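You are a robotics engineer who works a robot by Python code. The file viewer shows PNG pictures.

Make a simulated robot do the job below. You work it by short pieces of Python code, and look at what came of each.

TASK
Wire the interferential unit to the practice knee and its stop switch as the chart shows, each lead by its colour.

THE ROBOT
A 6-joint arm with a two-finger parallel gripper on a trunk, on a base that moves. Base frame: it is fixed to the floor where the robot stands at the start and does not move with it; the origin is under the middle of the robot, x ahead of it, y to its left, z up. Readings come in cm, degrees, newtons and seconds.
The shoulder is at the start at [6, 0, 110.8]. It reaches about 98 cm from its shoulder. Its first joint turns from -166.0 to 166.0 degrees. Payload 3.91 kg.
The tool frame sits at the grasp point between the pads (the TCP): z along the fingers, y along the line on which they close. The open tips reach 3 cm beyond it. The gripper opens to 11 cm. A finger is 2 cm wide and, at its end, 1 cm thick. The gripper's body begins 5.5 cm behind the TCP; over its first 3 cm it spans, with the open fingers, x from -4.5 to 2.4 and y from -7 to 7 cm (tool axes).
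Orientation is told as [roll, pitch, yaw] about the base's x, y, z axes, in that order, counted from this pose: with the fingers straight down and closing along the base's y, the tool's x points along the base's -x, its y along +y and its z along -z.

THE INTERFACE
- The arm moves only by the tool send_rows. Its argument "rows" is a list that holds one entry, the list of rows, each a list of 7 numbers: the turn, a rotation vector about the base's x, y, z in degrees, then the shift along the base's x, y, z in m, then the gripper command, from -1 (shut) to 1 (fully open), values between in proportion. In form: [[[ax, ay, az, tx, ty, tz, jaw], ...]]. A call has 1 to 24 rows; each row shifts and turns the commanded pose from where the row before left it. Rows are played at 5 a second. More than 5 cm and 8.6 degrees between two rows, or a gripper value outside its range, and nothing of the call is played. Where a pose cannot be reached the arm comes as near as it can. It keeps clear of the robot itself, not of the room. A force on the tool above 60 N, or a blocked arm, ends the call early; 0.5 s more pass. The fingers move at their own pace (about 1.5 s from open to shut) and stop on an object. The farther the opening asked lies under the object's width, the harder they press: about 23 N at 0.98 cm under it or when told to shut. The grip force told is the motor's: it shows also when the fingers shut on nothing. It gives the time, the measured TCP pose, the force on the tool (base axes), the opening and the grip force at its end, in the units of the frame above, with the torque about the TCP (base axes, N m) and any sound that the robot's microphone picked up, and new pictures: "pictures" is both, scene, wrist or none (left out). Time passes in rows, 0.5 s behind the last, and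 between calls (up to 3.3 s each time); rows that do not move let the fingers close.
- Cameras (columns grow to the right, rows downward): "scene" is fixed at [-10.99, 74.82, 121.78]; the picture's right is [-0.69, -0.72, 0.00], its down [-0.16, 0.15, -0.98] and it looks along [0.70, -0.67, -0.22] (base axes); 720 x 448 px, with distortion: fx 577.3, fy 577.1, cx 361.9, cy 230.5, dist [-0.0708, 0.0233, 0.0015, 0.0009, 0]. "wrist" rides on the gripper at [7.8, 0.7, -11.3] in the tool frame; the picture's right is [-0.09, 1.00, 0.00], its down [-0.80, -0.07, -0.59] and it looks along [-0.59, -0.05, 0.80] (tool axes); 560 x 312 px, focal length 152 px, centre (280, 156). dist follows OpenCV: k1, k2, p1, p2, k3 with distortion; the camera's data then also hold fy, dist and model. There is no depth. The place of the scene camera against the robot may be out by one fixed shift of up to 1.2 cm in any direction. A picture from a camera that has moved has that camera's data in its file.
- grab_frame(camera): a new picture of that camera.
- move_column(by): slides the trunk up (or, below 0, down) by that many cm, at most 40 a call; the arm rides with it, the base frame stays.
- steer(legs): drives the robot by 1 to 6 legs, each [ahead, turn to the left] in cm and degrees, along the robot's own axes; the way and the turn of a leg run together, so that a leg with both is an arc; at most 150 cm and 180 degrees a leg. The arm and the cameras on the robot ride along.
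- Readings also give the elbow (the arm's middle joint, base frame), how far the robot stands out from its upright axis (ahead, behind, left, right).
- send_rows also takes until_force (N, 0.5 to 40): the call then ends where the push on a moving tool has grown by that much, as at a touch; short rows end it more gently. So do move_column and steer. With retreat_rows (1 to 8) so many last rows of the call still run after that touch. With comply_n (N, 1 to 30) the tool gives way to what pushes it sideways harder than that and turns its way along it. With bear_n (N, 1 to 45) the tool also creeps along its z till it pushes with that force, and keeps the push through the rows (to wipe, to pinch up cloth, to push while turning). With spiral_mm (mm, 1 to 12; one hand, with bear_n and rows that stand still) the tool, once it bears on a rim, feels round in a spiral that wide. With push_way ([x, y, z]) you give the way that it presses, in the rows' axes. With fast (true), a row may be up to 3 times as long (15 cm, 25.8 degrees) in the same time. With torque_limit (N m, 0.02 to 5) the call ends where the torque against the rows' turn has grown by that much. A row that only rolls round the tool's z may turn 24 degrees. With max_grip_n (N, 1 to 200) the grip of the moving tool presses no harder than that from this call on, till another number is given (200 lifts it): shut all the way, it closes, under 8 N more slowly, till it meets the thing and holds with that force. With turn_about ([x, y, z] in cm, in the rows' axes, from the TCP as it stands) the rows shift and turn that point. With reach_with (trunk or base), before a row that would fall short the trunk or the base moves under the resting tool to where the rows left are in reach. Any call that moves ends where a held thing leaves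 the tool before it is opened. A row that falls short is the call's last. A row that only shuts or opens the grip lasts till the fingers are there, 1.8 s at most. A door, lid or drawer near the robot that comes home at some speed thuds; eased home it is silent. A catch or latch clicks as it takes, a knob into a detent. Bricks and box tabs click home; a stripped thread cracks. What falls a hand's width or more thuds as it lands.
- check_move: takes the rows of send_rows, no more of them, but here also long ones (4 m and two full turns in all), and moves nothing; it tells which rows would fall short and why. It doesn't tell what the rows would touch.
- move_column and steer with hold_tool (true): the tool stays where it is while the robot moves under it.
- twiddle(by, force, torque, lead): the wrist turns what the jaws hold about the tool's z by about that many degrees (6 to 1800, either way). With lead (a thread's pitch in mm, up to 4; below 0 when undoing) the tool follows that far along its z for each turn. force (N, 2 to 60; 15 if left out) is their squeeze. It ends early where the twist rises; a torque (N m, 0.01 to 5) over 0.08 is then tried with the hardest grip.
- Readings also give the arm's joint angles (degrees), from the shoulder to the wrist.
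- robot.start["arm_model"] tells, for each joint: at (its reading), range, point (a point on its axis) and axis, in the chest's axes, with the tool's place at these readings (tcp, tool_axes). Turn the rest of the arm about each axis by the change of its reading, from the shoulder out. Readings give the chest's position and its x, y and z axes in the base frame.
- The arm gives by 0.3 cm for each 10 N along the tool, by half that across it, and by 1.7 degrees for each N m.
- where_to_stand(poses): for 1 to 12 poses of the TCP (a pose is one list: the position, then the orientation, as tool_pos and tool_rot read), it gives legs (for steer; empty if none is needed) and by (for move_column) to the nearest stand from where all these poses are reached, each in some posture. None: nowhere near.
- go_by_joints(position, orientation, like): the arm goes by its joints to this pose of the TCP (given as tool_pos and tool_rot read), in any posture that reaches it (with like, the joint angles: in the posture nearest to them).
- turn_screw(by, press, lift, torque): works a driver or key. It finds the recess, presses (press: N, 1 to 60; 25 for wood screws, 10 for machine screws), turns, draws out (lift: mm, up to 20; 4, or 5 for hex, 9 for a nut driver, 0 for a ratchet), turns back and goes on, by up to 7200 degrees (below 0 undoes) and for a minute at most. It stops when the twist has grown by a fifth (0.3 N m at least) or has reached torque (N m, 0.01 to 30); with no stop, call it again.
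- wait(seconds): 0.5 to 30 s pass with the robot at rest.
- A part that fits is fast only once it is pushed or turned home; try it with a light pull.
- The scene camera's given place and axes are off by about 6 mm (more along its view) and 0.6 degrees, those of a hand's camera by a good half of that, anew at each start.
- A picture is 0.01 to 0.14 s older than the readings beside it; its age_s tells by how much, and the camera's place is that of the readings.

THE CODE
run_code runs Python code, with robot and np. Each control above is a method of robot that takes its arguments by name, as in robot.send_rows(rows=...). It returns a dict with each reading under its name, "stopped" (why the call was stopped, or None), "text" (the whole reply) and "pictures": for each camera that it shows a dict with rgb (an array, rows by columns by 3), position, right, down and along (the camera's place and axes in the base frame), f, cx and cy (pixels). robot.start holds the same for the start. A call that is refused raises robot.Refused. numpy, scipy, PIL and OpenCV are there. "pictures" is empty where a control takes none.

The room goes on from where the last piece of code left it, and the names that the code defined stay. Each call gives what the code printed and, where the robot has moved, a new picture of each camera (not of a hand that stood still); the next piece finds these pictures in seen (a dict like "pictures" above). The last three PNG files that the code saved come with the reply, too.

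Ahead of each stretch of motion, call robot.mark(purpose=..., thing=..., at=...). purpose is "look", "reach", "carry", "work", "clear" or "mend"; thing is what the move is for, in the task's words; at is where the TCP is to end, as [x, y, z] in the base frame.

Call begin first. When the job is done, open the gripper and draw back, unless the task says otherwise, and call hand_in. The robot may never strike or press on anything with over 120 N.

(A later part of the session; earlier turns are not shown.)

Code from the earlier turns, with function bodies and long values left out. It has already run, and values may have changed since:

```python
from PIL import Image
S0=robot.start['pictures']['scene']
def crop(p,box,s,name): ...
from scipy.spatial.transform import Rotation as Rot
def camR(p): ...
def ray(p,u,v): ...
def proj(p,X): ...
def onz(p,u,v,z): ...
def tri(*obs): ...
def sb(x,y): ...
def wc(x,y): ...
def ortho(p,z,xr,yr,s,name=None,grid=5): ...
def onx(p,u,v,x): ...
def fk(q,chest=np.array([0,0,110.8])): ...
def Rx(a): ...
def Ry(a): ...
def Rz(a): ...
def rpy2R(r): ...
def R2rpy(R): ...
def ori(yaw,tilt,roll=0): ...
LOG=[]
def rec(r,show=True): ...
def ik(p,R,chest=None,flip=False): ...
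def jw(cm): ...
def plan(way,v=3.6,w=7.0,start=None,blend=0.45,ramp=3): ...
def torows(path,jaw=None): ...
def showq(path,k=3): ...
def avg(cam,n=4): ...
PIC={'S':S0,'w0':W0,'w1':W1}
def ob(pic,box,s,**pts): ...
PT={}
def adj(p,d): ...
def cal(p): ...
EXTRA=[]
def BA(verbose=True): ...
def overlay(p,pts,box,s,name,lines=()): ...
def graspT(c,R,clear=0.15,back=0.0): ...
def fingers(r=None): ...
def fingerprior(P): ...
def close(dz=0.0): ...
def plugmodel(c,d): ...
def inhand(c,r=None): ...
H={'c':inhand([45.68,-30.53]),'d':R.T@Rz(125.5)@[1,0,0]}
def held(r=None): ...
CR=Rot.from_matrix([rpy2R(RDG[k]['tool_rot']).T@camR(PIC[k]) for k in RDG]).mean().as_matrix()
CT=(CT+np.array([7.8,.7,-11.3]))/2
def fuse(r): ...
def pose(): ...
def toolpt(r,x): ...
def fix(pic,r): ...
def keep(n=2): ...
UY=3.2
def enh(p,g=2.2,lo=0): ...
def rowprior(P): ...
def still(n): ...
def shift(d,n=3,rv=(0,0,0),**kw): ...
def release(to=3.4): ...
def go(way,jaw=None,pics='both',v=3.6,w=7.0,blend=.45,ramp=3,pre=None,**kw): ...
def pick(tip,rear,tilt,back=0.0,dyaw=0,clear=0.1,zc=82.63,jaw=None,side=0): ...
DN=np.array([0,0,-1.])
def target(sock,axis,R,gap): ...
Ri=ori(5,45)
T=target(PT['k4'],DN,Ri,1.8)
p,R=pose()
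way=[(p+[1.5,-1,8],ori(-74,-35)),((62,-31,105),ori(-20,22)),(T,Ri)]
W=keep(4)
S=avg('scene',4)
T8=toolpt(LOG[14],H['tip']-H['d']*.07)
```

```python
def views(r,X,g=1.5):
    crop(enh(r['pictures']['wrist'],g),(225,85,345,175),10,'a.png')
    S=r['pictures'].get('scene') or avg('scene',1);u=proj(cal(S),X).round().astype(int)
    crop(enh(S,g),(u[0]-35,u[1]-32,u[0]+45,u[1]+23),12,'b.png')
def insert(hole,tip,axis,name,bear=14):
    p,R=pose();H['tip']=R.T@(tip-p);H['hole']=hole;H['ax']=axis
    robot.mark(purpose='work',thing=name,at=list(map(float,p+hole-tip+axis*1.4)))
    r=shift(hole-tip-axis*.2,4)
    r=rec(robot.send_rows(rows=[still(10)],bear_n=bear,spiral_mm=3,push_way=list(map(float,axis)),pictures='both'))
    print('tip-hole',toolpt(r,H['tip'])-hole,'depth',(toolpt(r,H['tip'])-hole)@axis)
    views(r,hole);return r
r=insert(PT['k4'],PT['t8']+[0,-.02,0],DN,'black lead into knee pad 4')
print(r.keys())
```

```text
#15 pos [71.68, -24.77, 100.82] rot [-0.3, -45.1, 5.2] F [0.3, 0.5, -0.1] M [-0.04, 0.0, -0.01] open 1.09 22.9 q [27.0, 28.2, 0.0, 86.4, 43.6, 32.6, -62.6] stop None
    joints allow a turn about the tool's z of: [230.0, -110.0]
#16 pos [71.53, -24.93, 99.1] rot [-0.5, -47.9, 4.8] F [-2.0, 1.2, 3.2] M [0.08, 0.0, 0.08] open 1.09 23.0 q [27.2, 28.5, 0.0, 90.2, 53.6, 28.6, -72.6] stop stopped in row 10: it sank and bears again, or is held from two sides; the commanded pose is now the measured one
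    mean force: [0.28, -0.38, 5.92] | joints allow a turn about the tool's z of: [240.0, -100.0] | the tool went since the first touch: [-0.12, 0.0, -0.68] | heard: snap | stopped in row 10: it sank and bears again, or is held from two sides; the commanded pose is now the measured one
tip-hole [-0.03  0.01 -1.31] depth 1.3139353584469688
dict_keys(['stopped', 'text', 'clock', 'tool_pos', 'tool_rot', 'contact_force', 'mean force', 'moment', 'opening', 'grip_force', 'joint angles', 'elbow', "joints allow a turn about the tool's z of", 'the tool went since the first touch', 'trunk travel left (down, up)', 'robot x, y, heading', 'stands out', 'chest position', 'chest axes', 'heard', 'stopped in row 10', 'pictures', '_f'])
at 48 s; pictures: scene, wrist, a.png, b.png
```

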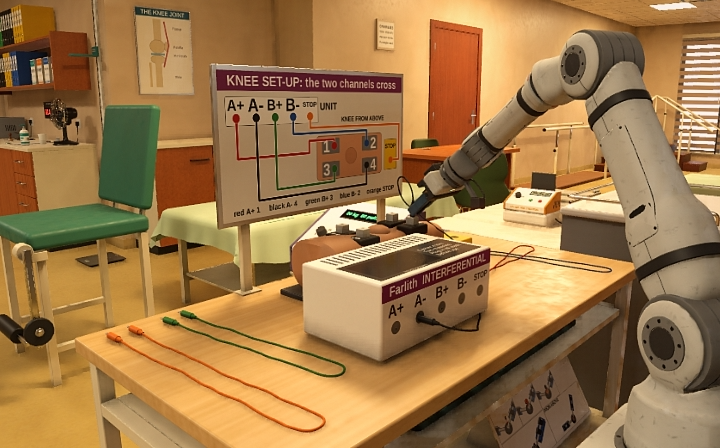

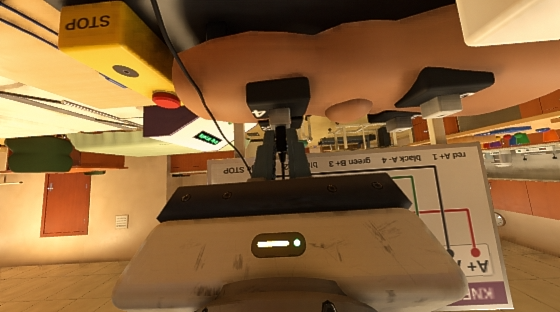

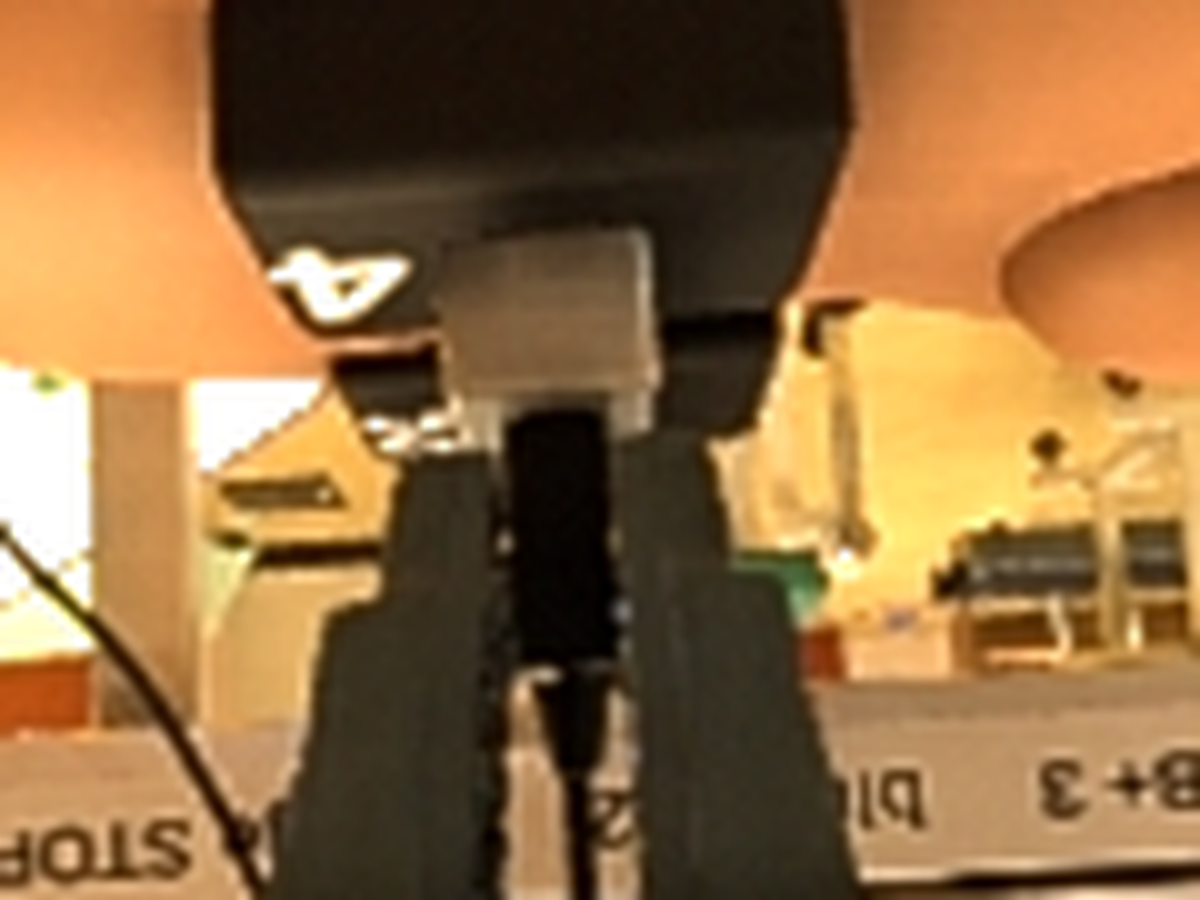

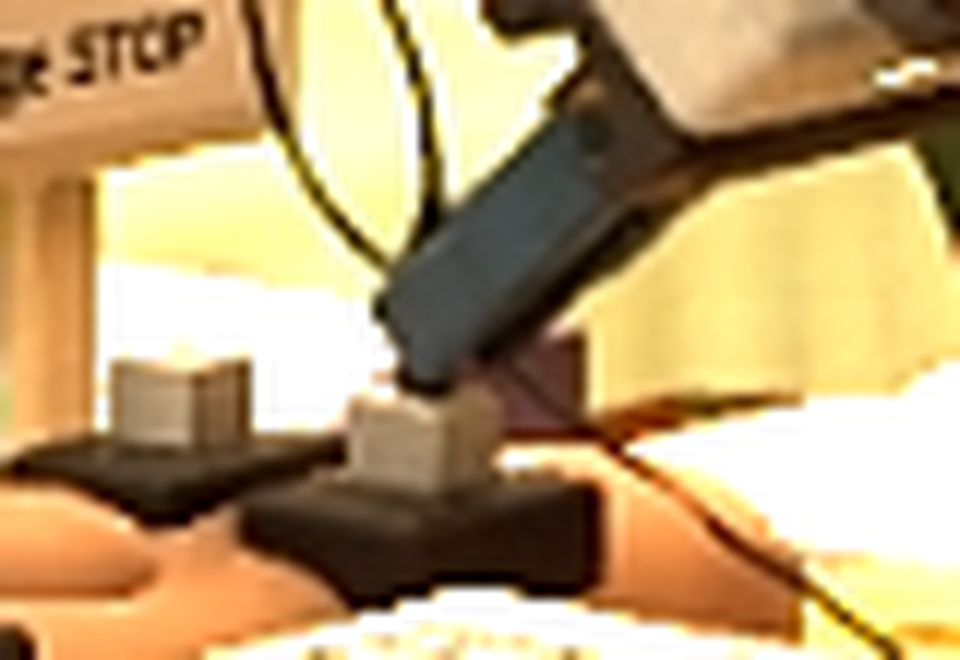

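```python
def pull(d):
    r=shift(-H['ax']*d,2,hold=3,pictures='wrist');print('pull N',np.array(r['mean force'])@H['ax'],'depth',(toolpt(r,H['tip'])-H['hole'])@H['ax']);return r
r=pull(.22)
def P6(p,R): return [*map(float,p),*map(float,R2rpy(R))]
b1=onz(cal(PIC['w1']),150+360/9,1048/9,82.63);b2=onz(cal(PIC['w1']),150+225/9,985/9,82.63);print(b1,b2)
R1=ori(10,22);R2=ori(190,-45)
ps=[P6(graspT(b1,R1),R1),P6(graspT(b2,R2),R2),P6(PT['hBm']+[-5,0,2.5],ori(3,22)),P6(PT['k2']+[-1,-1.7,5],ori(60,45))]
print(robot.where_to_stand(poses=ps)['text'])
print(robot.where_to_stand(poses=ps[:2])['text'])
print(r['text'])
ims=[ortho(cal(PIC['w0']),z,(-30,70),(-80,50),5,None,10) for z in (15,25)]
Image.fromarray(np.hstack(ims)).save('a.png')
ims=[ortho(cal(PIC['w6']),z,(-30,70),(-80,50),5,None,10) for z in (15,25)]
Image.fromarray(np.hstack(ims)).save('b.png')
crop(enh(seen['scene'],1.6),(380,260,720,448),4,'c.png')
```

```text
#17 pos [71.55, -24.93, 99.11] rot [-0.4, -47.6, 4.7] F [-2.0, 1.4, -1.3] M [0.05, 0.14, 0.03] open 1.09 22.4 q [27.2, 28.5, 0.0, 90.0, 52.7, 28.9, -71.7] stop None
    mean force: [-2.14, 1.57, -0.99] | joints allow a turn about the tool's z of: [240.0, -100.0]
pull N 0.99 depth 1.35732076252728
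[ 84.58 -49.26  82.63] [ 84.73 -53.01  82.63]
legs: [[0.0, -78.7], [38.24, 0.0], [0.0, 78.7]]
by: 0.0
legs: [[0.0, -78.7], [38.24, 0.0], [0.0, 78.7]]
by: 0.0
clock: 49.0
tool_pos: [71.55, -24.93, 99.11]
tool_rot: [-0.4, -47.6, 4.7]
contact_force: [-2.0, 1.4, -1.3]
mean force: [-2.14, 1.57, -0.99]
moment: [0.05, 0.14, 0.03]
opening: 1.09
grip_force: 22.4
joint angles: [27.2, 28.5, 0.0, 90.0, 52.7, 28.9, -71.7]
elbow: [26.0, -10.13, 127.26]
joints allow a turn about the tool's z of: [240.0, -100.0]
trunk travel left (down, up): [-36.3, 24.7]
robot x, y, heading: [0.54, 0.25, 0.0]
stands out: [74.5, 26.0, 26.3, 31.6]
chest position: [-0.08, -0.11, 93.91]
chest axes: [[1.0, 0.0001, -0.0001], [-0.0001, 1.0, -0.0001], [0.0001, 0.0001, 1.0]]
at 49 s; pictures: scene, wrist, a.png, b.png, c.png
```

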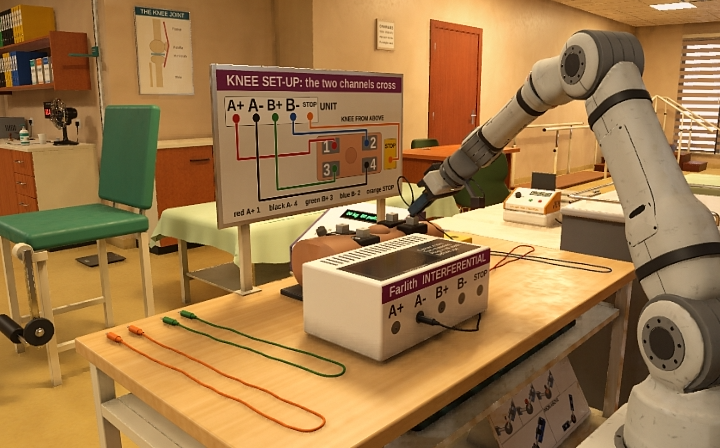

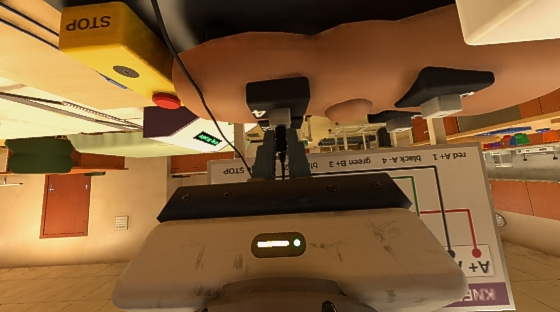

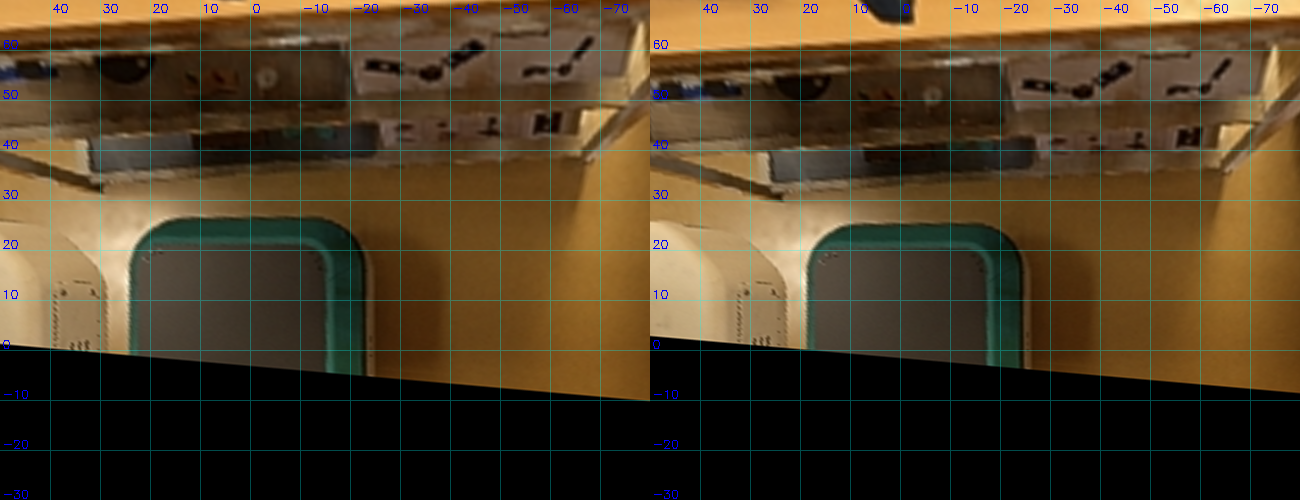

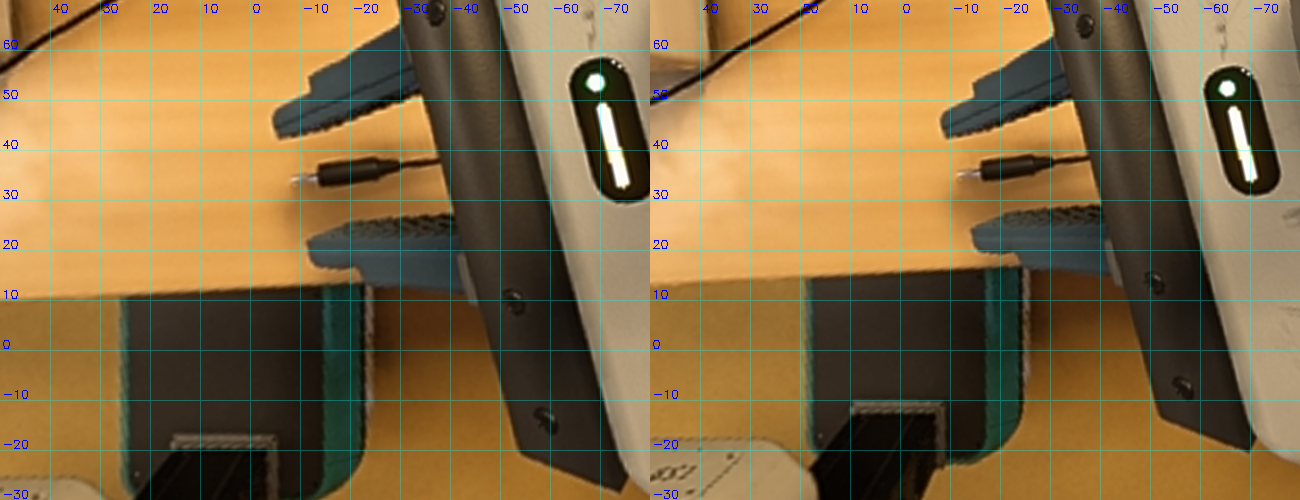

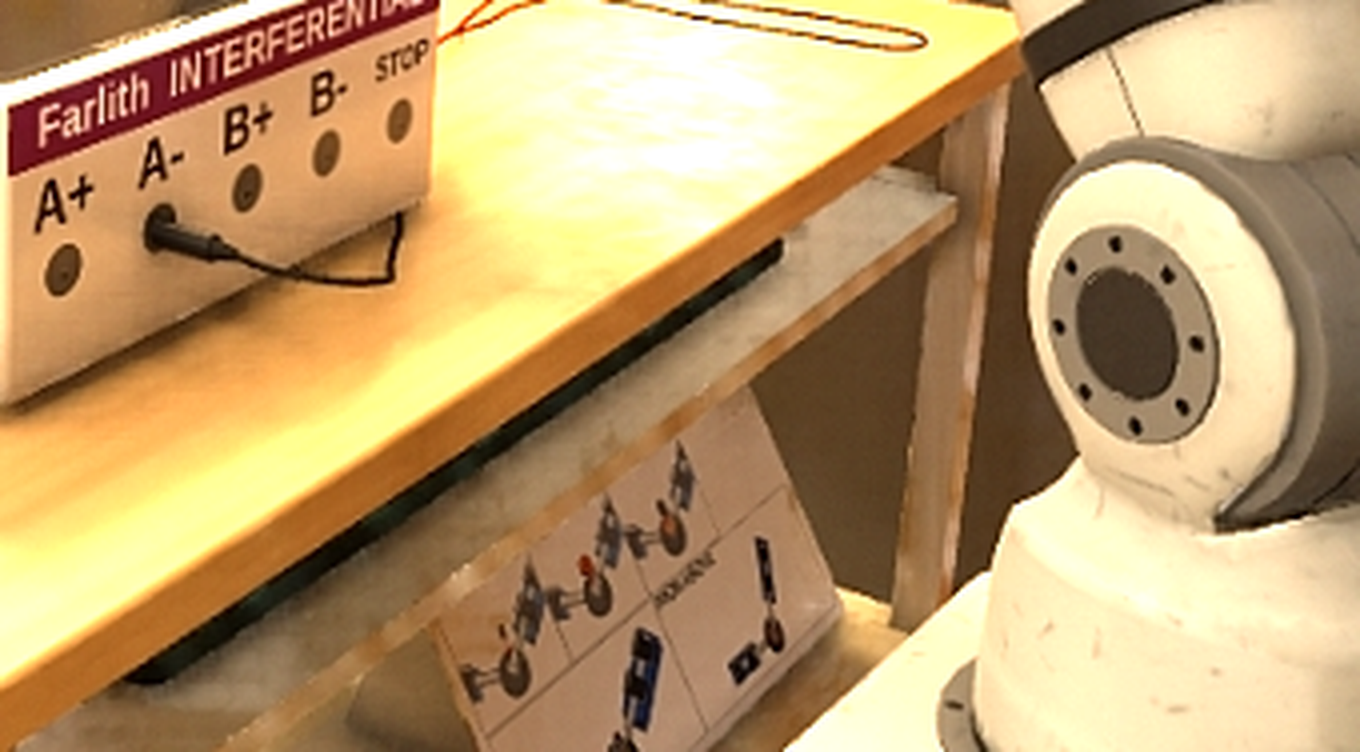

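```python
def _fkp(r):
    C=np.array(r['chest axes']).T;p,R2,_=fk(r['joint angles'],np.zeros(3));return C@p+r['chest position'],C@R2
def fuse(r):
    if '_f' in r: return r['_f']
    Rs=[rpy2R(r['tool_rot'])];ps=[np.array(r['tool_pos'],float)]
    same=[q for q in LOG+[r] if np.linalg.norm(np.array(q['chest position'])-r['chest position'])<.12][-10:]
    off=np.mean([_fkp(q)[0]-q['tool_pos'] for q in same],0)
    p,R2=_fkp(r);Rs.append(R2);ps.append(p-off)
    w=r['pictures'].get('wrist')
    if w is not None: Rs+=[camR(w)@CR.T]*2
    R=Rot.from_matrix(Rs).mean().as_matrix();wt=[1,.6]
    if w is not None: ps.append(w['position']-R@CT);wt.append(1)
    r['_f']=(np.average(ps,0,wt),R);return r['_f']
p,R=pose()
robot.mark(purpose='clear',thing='black lead',at=[63,-44,103])
r=go([(p+[-4,-.3,5],ori(5,42)),((63,-44,103),ori(10,16))],pre=3.4)
W=keep()
crop(W,(60,0,500,210),3.5,'a.png')
ortho(cal(W),82.5,(40,92),(-72,-12),18,'b.png',5)
```

```text
#18 pos [63.03, -43.92, 102.97] rot [-0.4, -16.5, 10.2] F [1.2, -0.7, 0.9] M [-0.01, 0.01, 0.02] open 3.36 0.0 q [41.2, 44.9, 0.0, 45.9, 12.8, 78.6, -52.7] stop None
    joints allow a turn about the tool's z of: [220.0, -120.0]
w9
at 52 s; pictures: scene, wrist, a.png, b.png
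```

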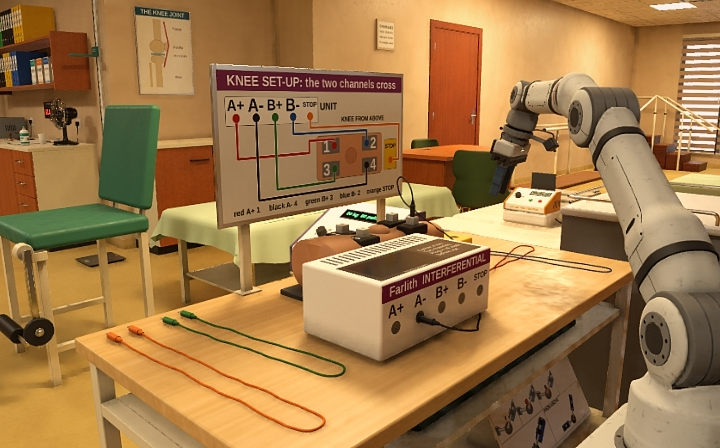

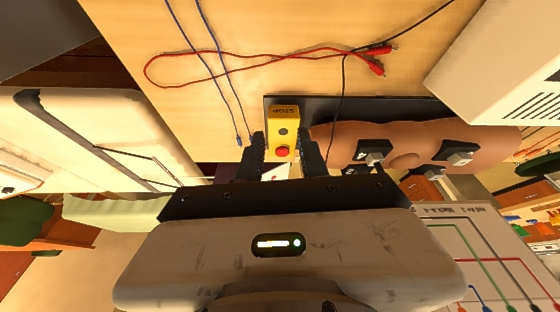

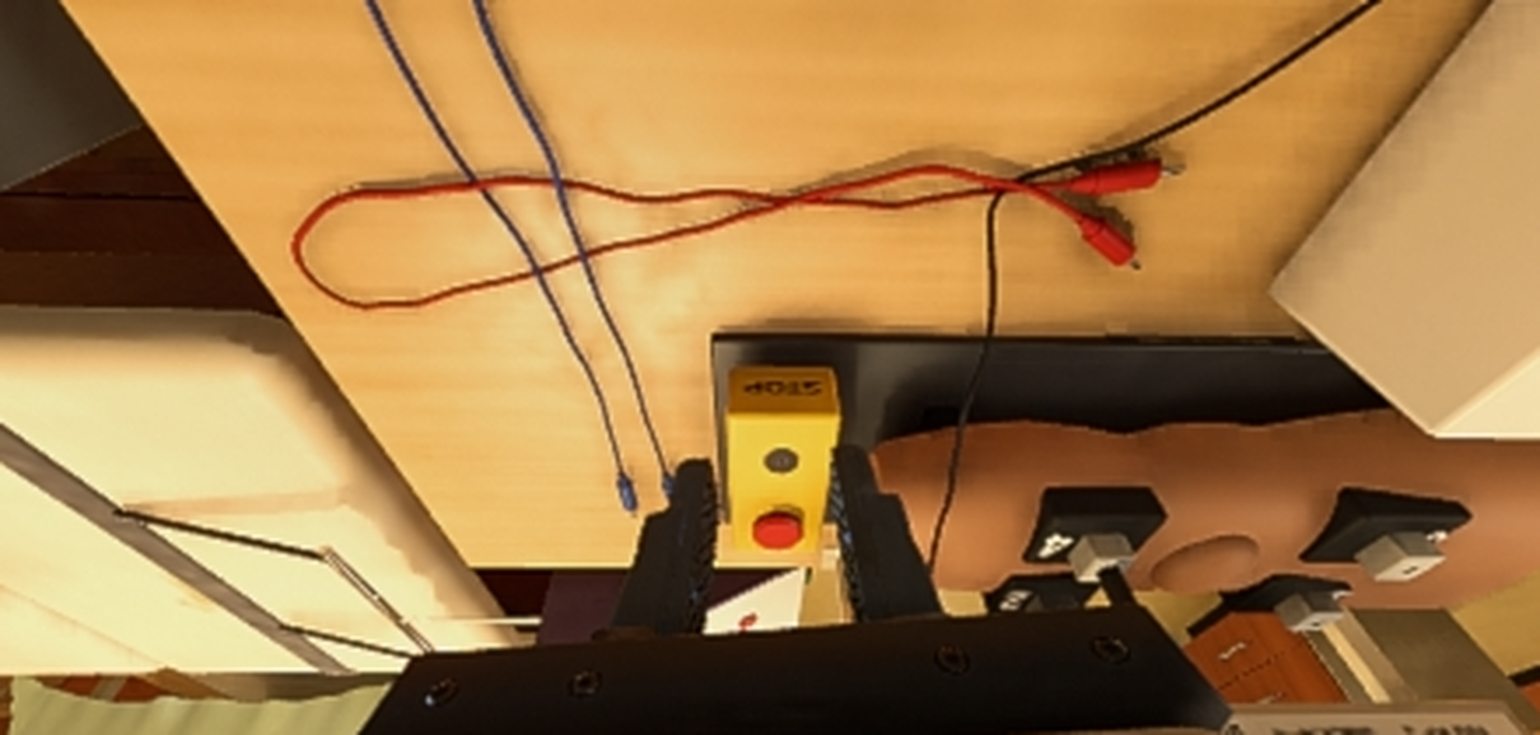

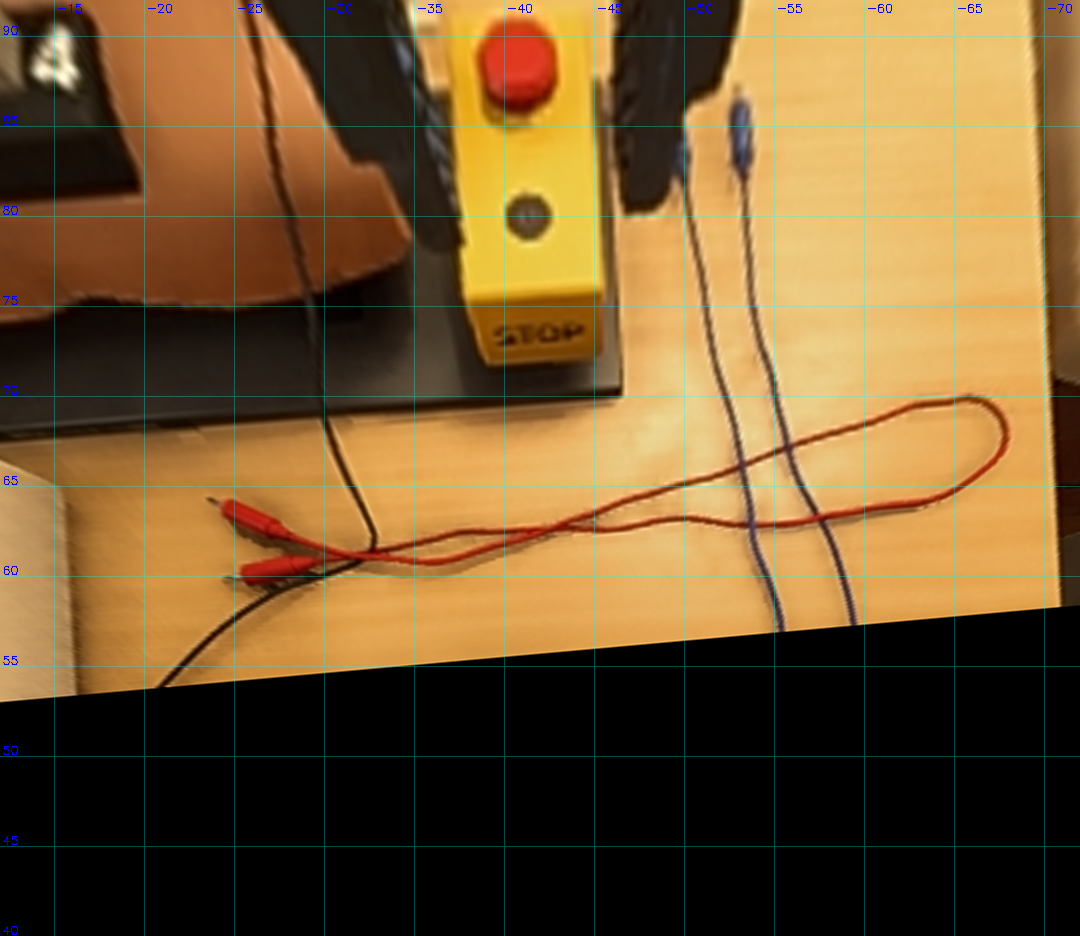

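```python
robot.mark(purpose='reach',thing='blue lead',at=[84,-49.5,85.2])
r=rec(robot.steer(legs=[[0,-80],[33,0]],hold_tool=True))
print(r['text'])
W=keep()
overlay(W,[PT['sw'],PT['k3'],PT['k1']],(220,90,500,190),5,'a.png')
ortho(cal(W),82.5,(40,92),(-72,-12),18,'b.png',5)
```

```text
#19 pos [63.1, -44.0, 103.05] rot [-0.4, -16.4, 10.8] F [0.6, -0.5, 0.4] M [0.0, 0.0, -0.01] open 3.36 0.0 q [-72.1, 10.0, 0.0, 101.1, 6.1, 53.4, -22.2] stop None
clock: 71.2
tool_pos: [63.1, -44.0, 103.05]
tool_rot: [-0.4, -16.4, 10.8]
contact_force: [0.6, -0.5, 0.4]
moment: [0.0, 0.0, -0.01]
opening: 3.36
grip_force: 0.0
joint angles: [-72.1, 10.0, 0.0, 101.1, 6.1, 53.4, -22.2]
elbow: [22.11, -39.72, 132.57]
trunk travel left (down, up): [-36.3, 24.7]
robot x, y, heading: [10.52, -32.07, -80.4]
stands out: [26.0, 26.0, 52.7, 26.3]
chest position: [10.55, -32.12, 93.9]
chest axes: [[0.1643, -0.9864, -0.0001], [0.9864, 0.1643, 0.0001], [-0.0001, -0.0001, 1.0]]
w10
at 71 s; pictures: scene, wrist, a.png, b.png
```

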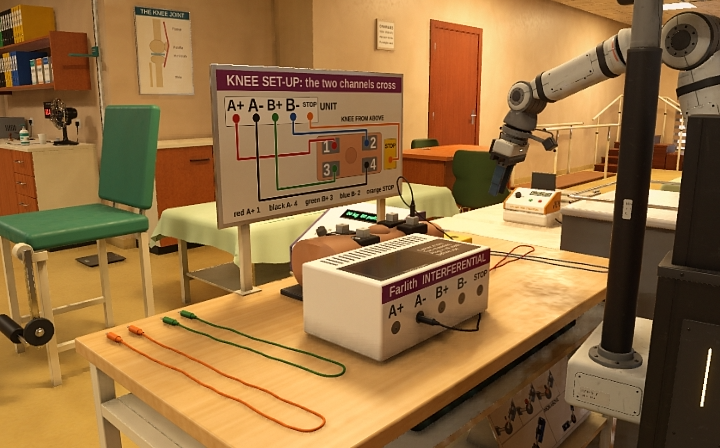

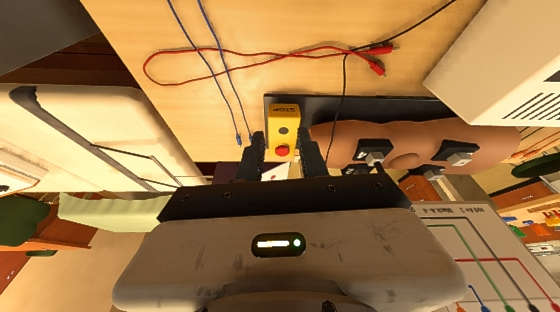

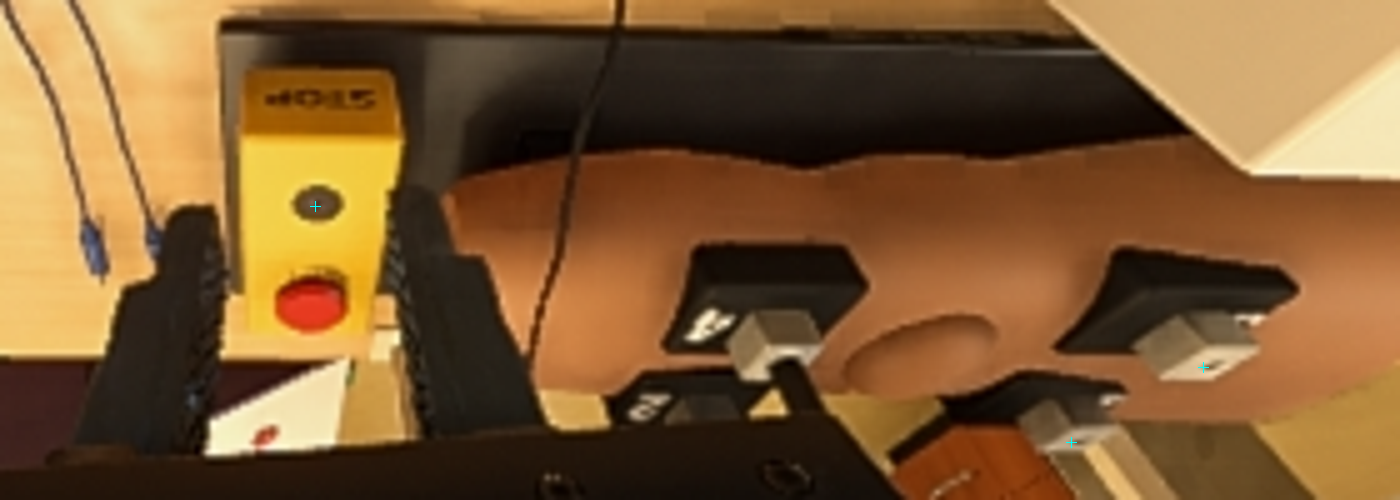

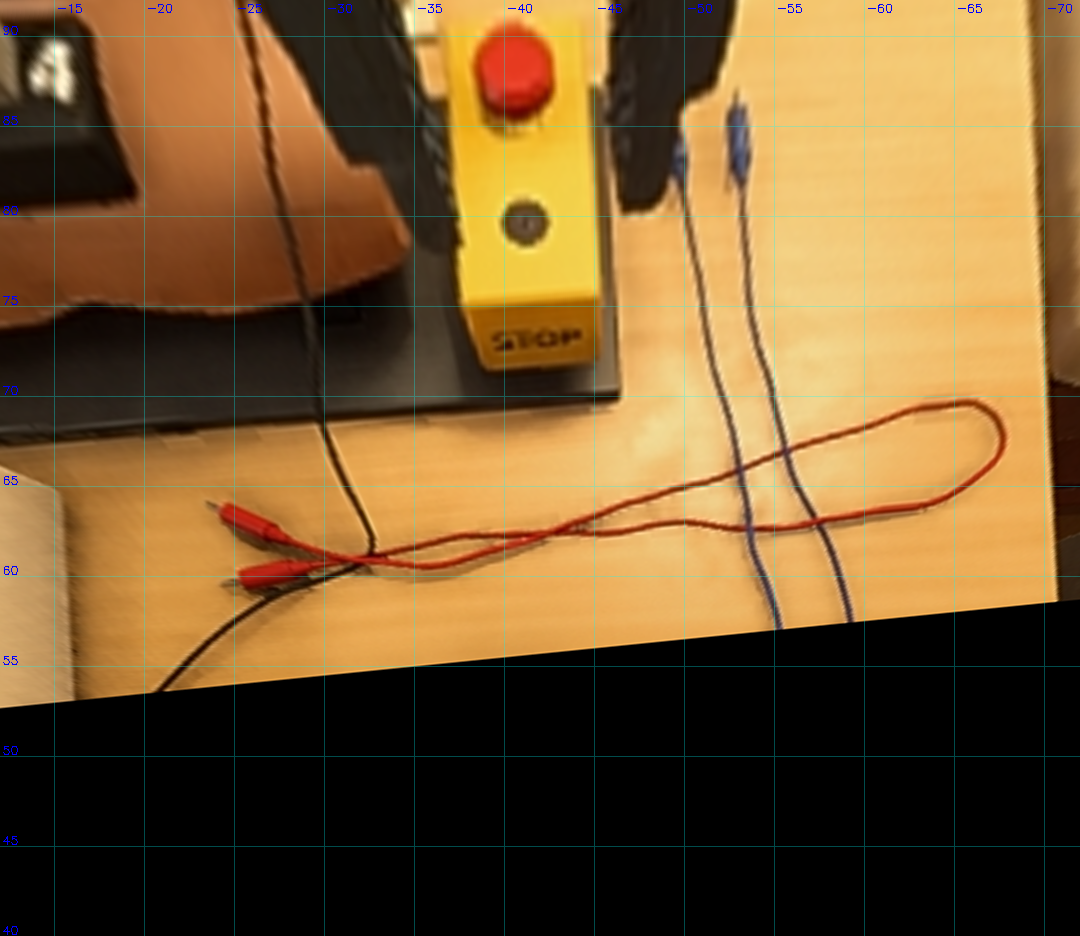

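```python
C=np.array(r['chest axes']).T
for z in (76,80,84,88,92):
    X=onz(cal(S0),616,355,z);X2=onz(cal(S0),567,363,z);print(X,C.T@(X-r['chest position']),C.T@(X2-r['chest position']))
Rg=ori(10,14);G=graspT([84.3,-49.3],Rg)
Ru=ori(UY,14)
def chk(way):
    path=[pose()]+[(np.array(a,float),b) for a,b in way]
    for a in path: print(a[0],ik(*a).round(0))
    print(robot.check_move(rows=[torows(path)])['text'])
chk([(G+[0,0,5],Rg),(G,Rg),((70,-48,98),Rg),((42,-22,94),Ru),(PT['hBm']+[-5,0,2.5],Ru),(PT['hAp']+[-5,0,2.5],Ru)])
R2=ori(183,-45);G2=graspT([84.3,-53],R2)
for yw in (170,183,195):
    R2=ori(yw,-45);print(ik(G2,R2),ik(G2+[0,0,5],R2))
crop(enh(seen['scene'],1.6),(480,200,720,448),4,'c.png')
```

```text
[ 26.09 -27.66  76.  ] [ -1.84  16.06 -17.9 ] [-10.52  22.51 -17.9 ]
[ 22.78 -18.65  80.  ] [-11.28  14.28 -13.9 ] [-19.19  20.15 -13.9 ]
[19.47 -9.63 84.  ] [-20.72  12.49  -9.9 ] [-27.87  17.8   -9.9 ]
[16.16 -0.61 88.  ] [-30.16  10.71  -5.9 ] [-36.54  15.45  -5.9 ]
[12.85  8.4  92.  ] [-39.59   8.93  -1.9 ] [-45.21  13.09  -1.91]
[ 63.1  -44.   103.05] [-72.  10.   0. 102.   6.  53. -22.]
[ 83.71 -49.4   90.3 ] [-70.  48.   0.  61.   6.  59. -23.]
[ 83.71 -49.4   85.3 ] [-70.  50.   0.  64.   6.  53. -23.]
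[ 70. -48.  98.] [-69.  23.   0.  90.   6.  54. -25.]
[ 42. -22.  94.] [-112.   -7.    0.  136.  -10.   39.   36.]
[41.38 -6.7  89.45] [-132.   10.    0.  124.  -17.   37.   61.]
[40.33 11.84 89.45] [-145.   29.    0.   96.  -16.   50.   71.]
would fall short: row 5, 6 (row 5: the arm would meet the robot's body; short by 15.5 cm and 0.0 degrees; no clear posture reaches the last pose from here; it does with the base -45.0 cm ahead and 0.0 to the left; with reach_with the robot looks for a place from which the rows are in reach)
[-68.17  40.37   0.    92.59  39.     2.66 139.35] [-68.17  36.3    0.    91.02  12.26   7.89 166.17]
[-65.02  41.06   0.    91.23  72.24  13.64  94.92] [-65.03  37.04   0.    89.66  53.45  16.23 114.34]
[-62.41  42.62   0.    88.15  68.92  24.47  88.17] [-62.41  38.71   0.    86.55  58.63  26.91  99.58]
at 71 s; pictures: scene, wrist, c.png
```

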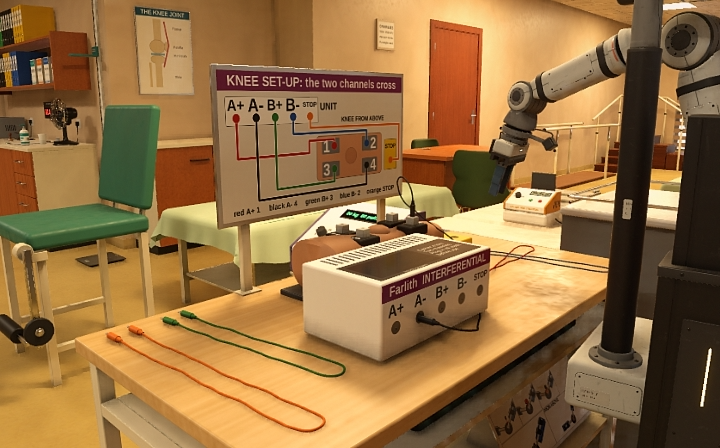

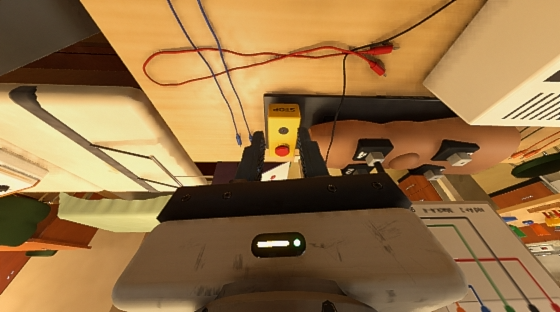

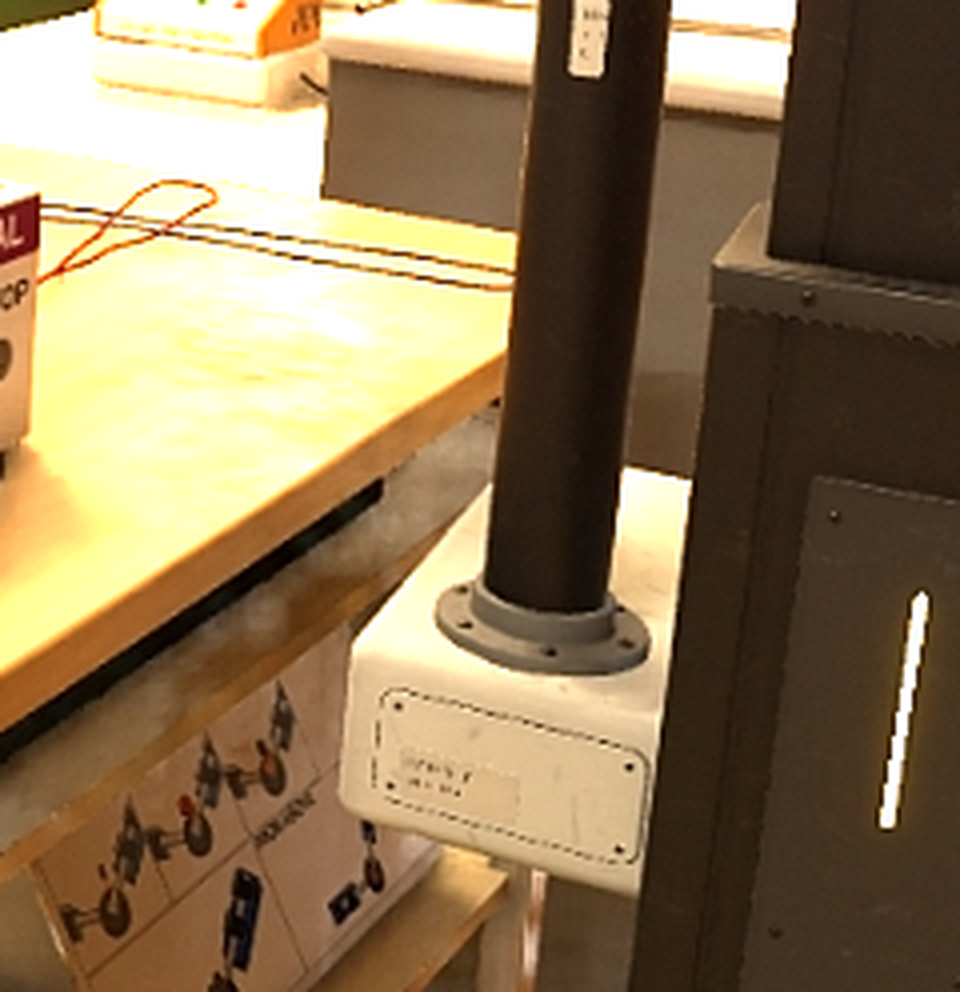

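```python
print('button',tri((cal(PIC['w8']),90+76.8,20+66.2),(cal(PIC['w10']),220+311/5,90+309/5)))
Rg=ori(7,14);G=graspT([84.2,-49.5],Rg)
print([G+Rg@np.array(v) for v in((2.4,7,-5.5),(2.4,5.6,-5.5),(9.5,2.5,-11))])
r=go([((79,-49.5,97),Rg),(G+[0,0,4.5],Rg)],v=3)
W=keep()
crop(W,(160,0,460,200),4.5,'a.png')
ortho(cal(W),82.63,(79,90),(-56,-45),70,'b.png',1)
```

```text
button (array([ 80.3 , -41.5 ,  89.26]), array([0.13, 0.13]))
[array([ 79.12, -43.07,  90.06]), array([ 79.29, -44.46,  90.06]), array([ 71.51, -48.54,  93.68])]
#20 pos [83.77, -49.55, 89.83] rot [0.3, -14.1, 7.2] F [0.2, 0.7, -0.3] M [0.0, 0.0, 0.02] open 3.36 0.1 q [-70.0, 47.6, 0.0, 61.1, 5.0, 58.1, -19.5] stop None
    joints allow a turn about the tool's z of: [190.0, -150.0]
w11
at 74 s; pictures: scene, wrist, a.png, b.png
```

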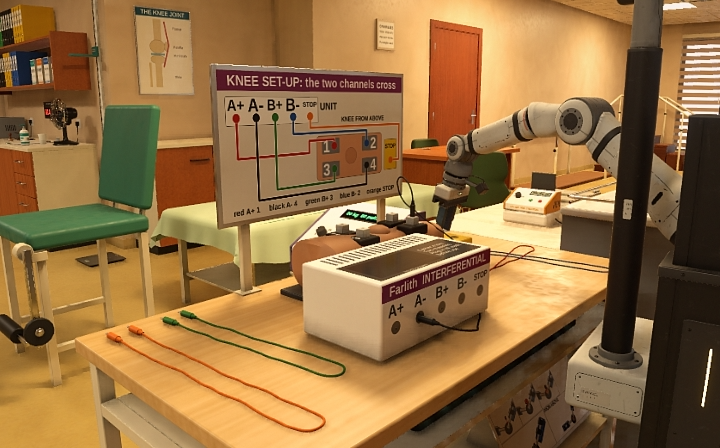

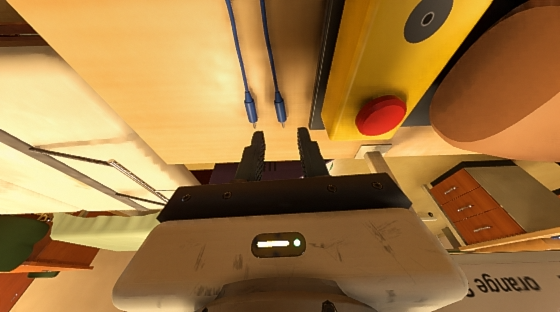

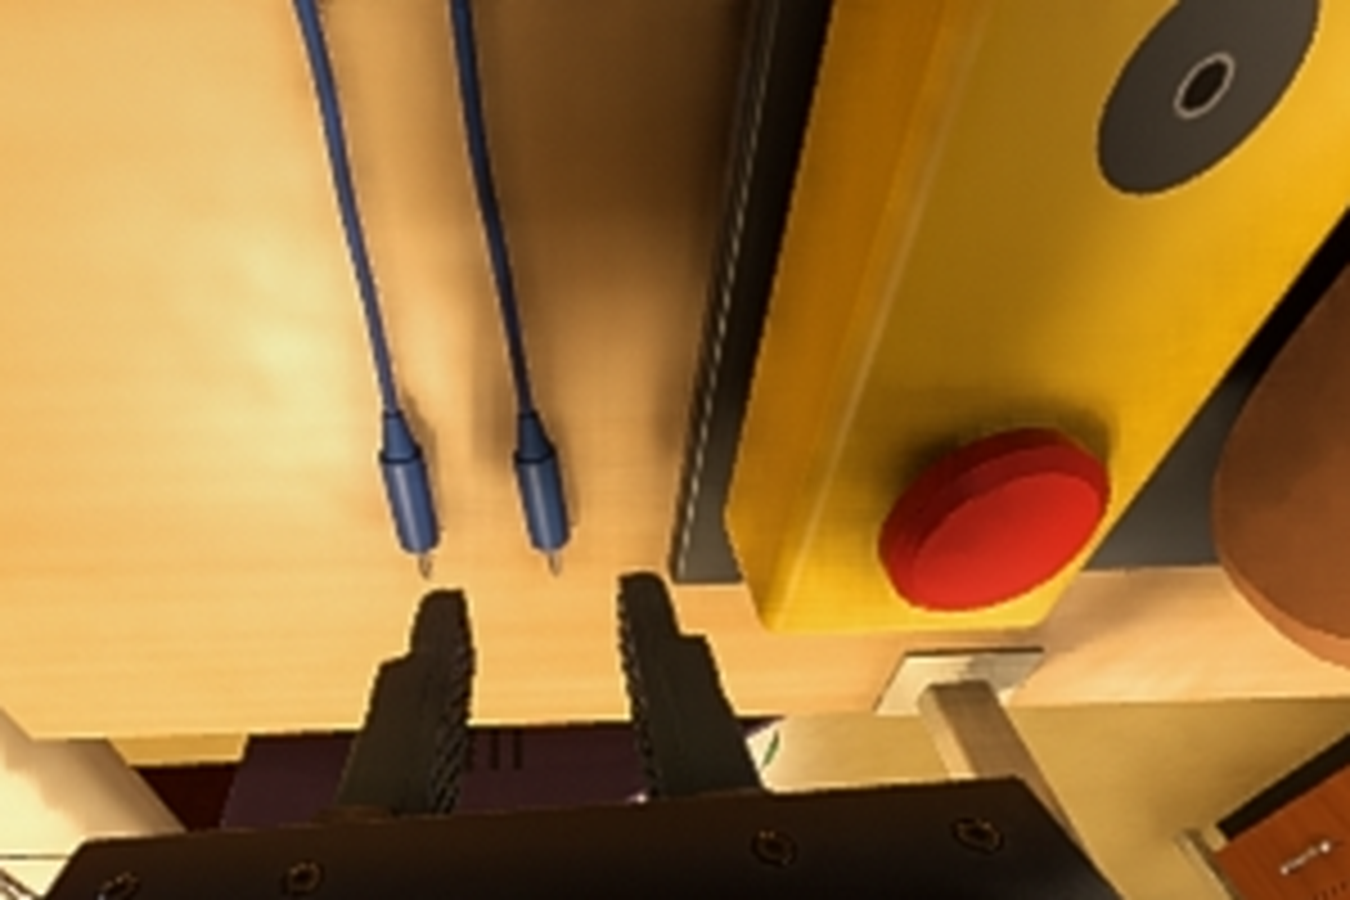

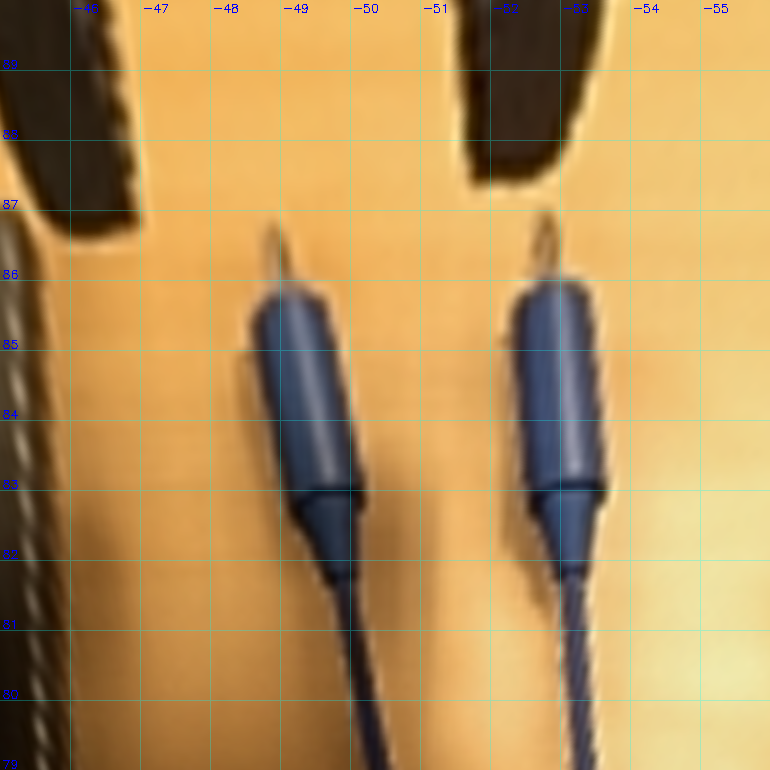

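```python
r=pick((86.85,-48.88),(81.65,-49.88),13,back=.15,jaw=jw(2.8),clear=.08)
```

```text
len 5.295280917949479 az 10.885527054658763 c [ 84.15 -49.4 ]
#21 pos [83.51, -49.53, 85.22] rot [-0.1, -13.3, 10.7] F [0.6, 0.0, 0.5] M [-0.01, 0.01, 0.01] open 2.76 0.1 q [-69.8, 49.8, 0.0, 64.1, 5.7, 53.8, -23.9] stop None
    joints allow a turn about the tool's z of: [190.0, -140.0]
#22 pos [83.52, -49.54, 85.19] rot [-0.1, -13.3, 10.7] F [0.3, 0.8, 0.4] M [0.01, -0.02, 0.01] open 1.1 23.2 q [-69.8, 49.9, 0.0, 64.0, 5.7, 53.9, -23.9] stop None
    mean force: [-0.11, -0.06, -0.04] | joints allow a turn about the tool's z of: [190.0, -140.0]
{'c': array([-0.07,  0.  ,  2.64]), 'd': array([-0.97,  0.  ,  0.23]), 'tip': array([-2.8 ,  0.  ,  3.28]), 'hole': array([ 74.03, -24.73,  95.79]), 'ax': array([ 0.,  0., -1.])}
w12
at 77 s; pictures: scene, wrist, a.png, b.png
```

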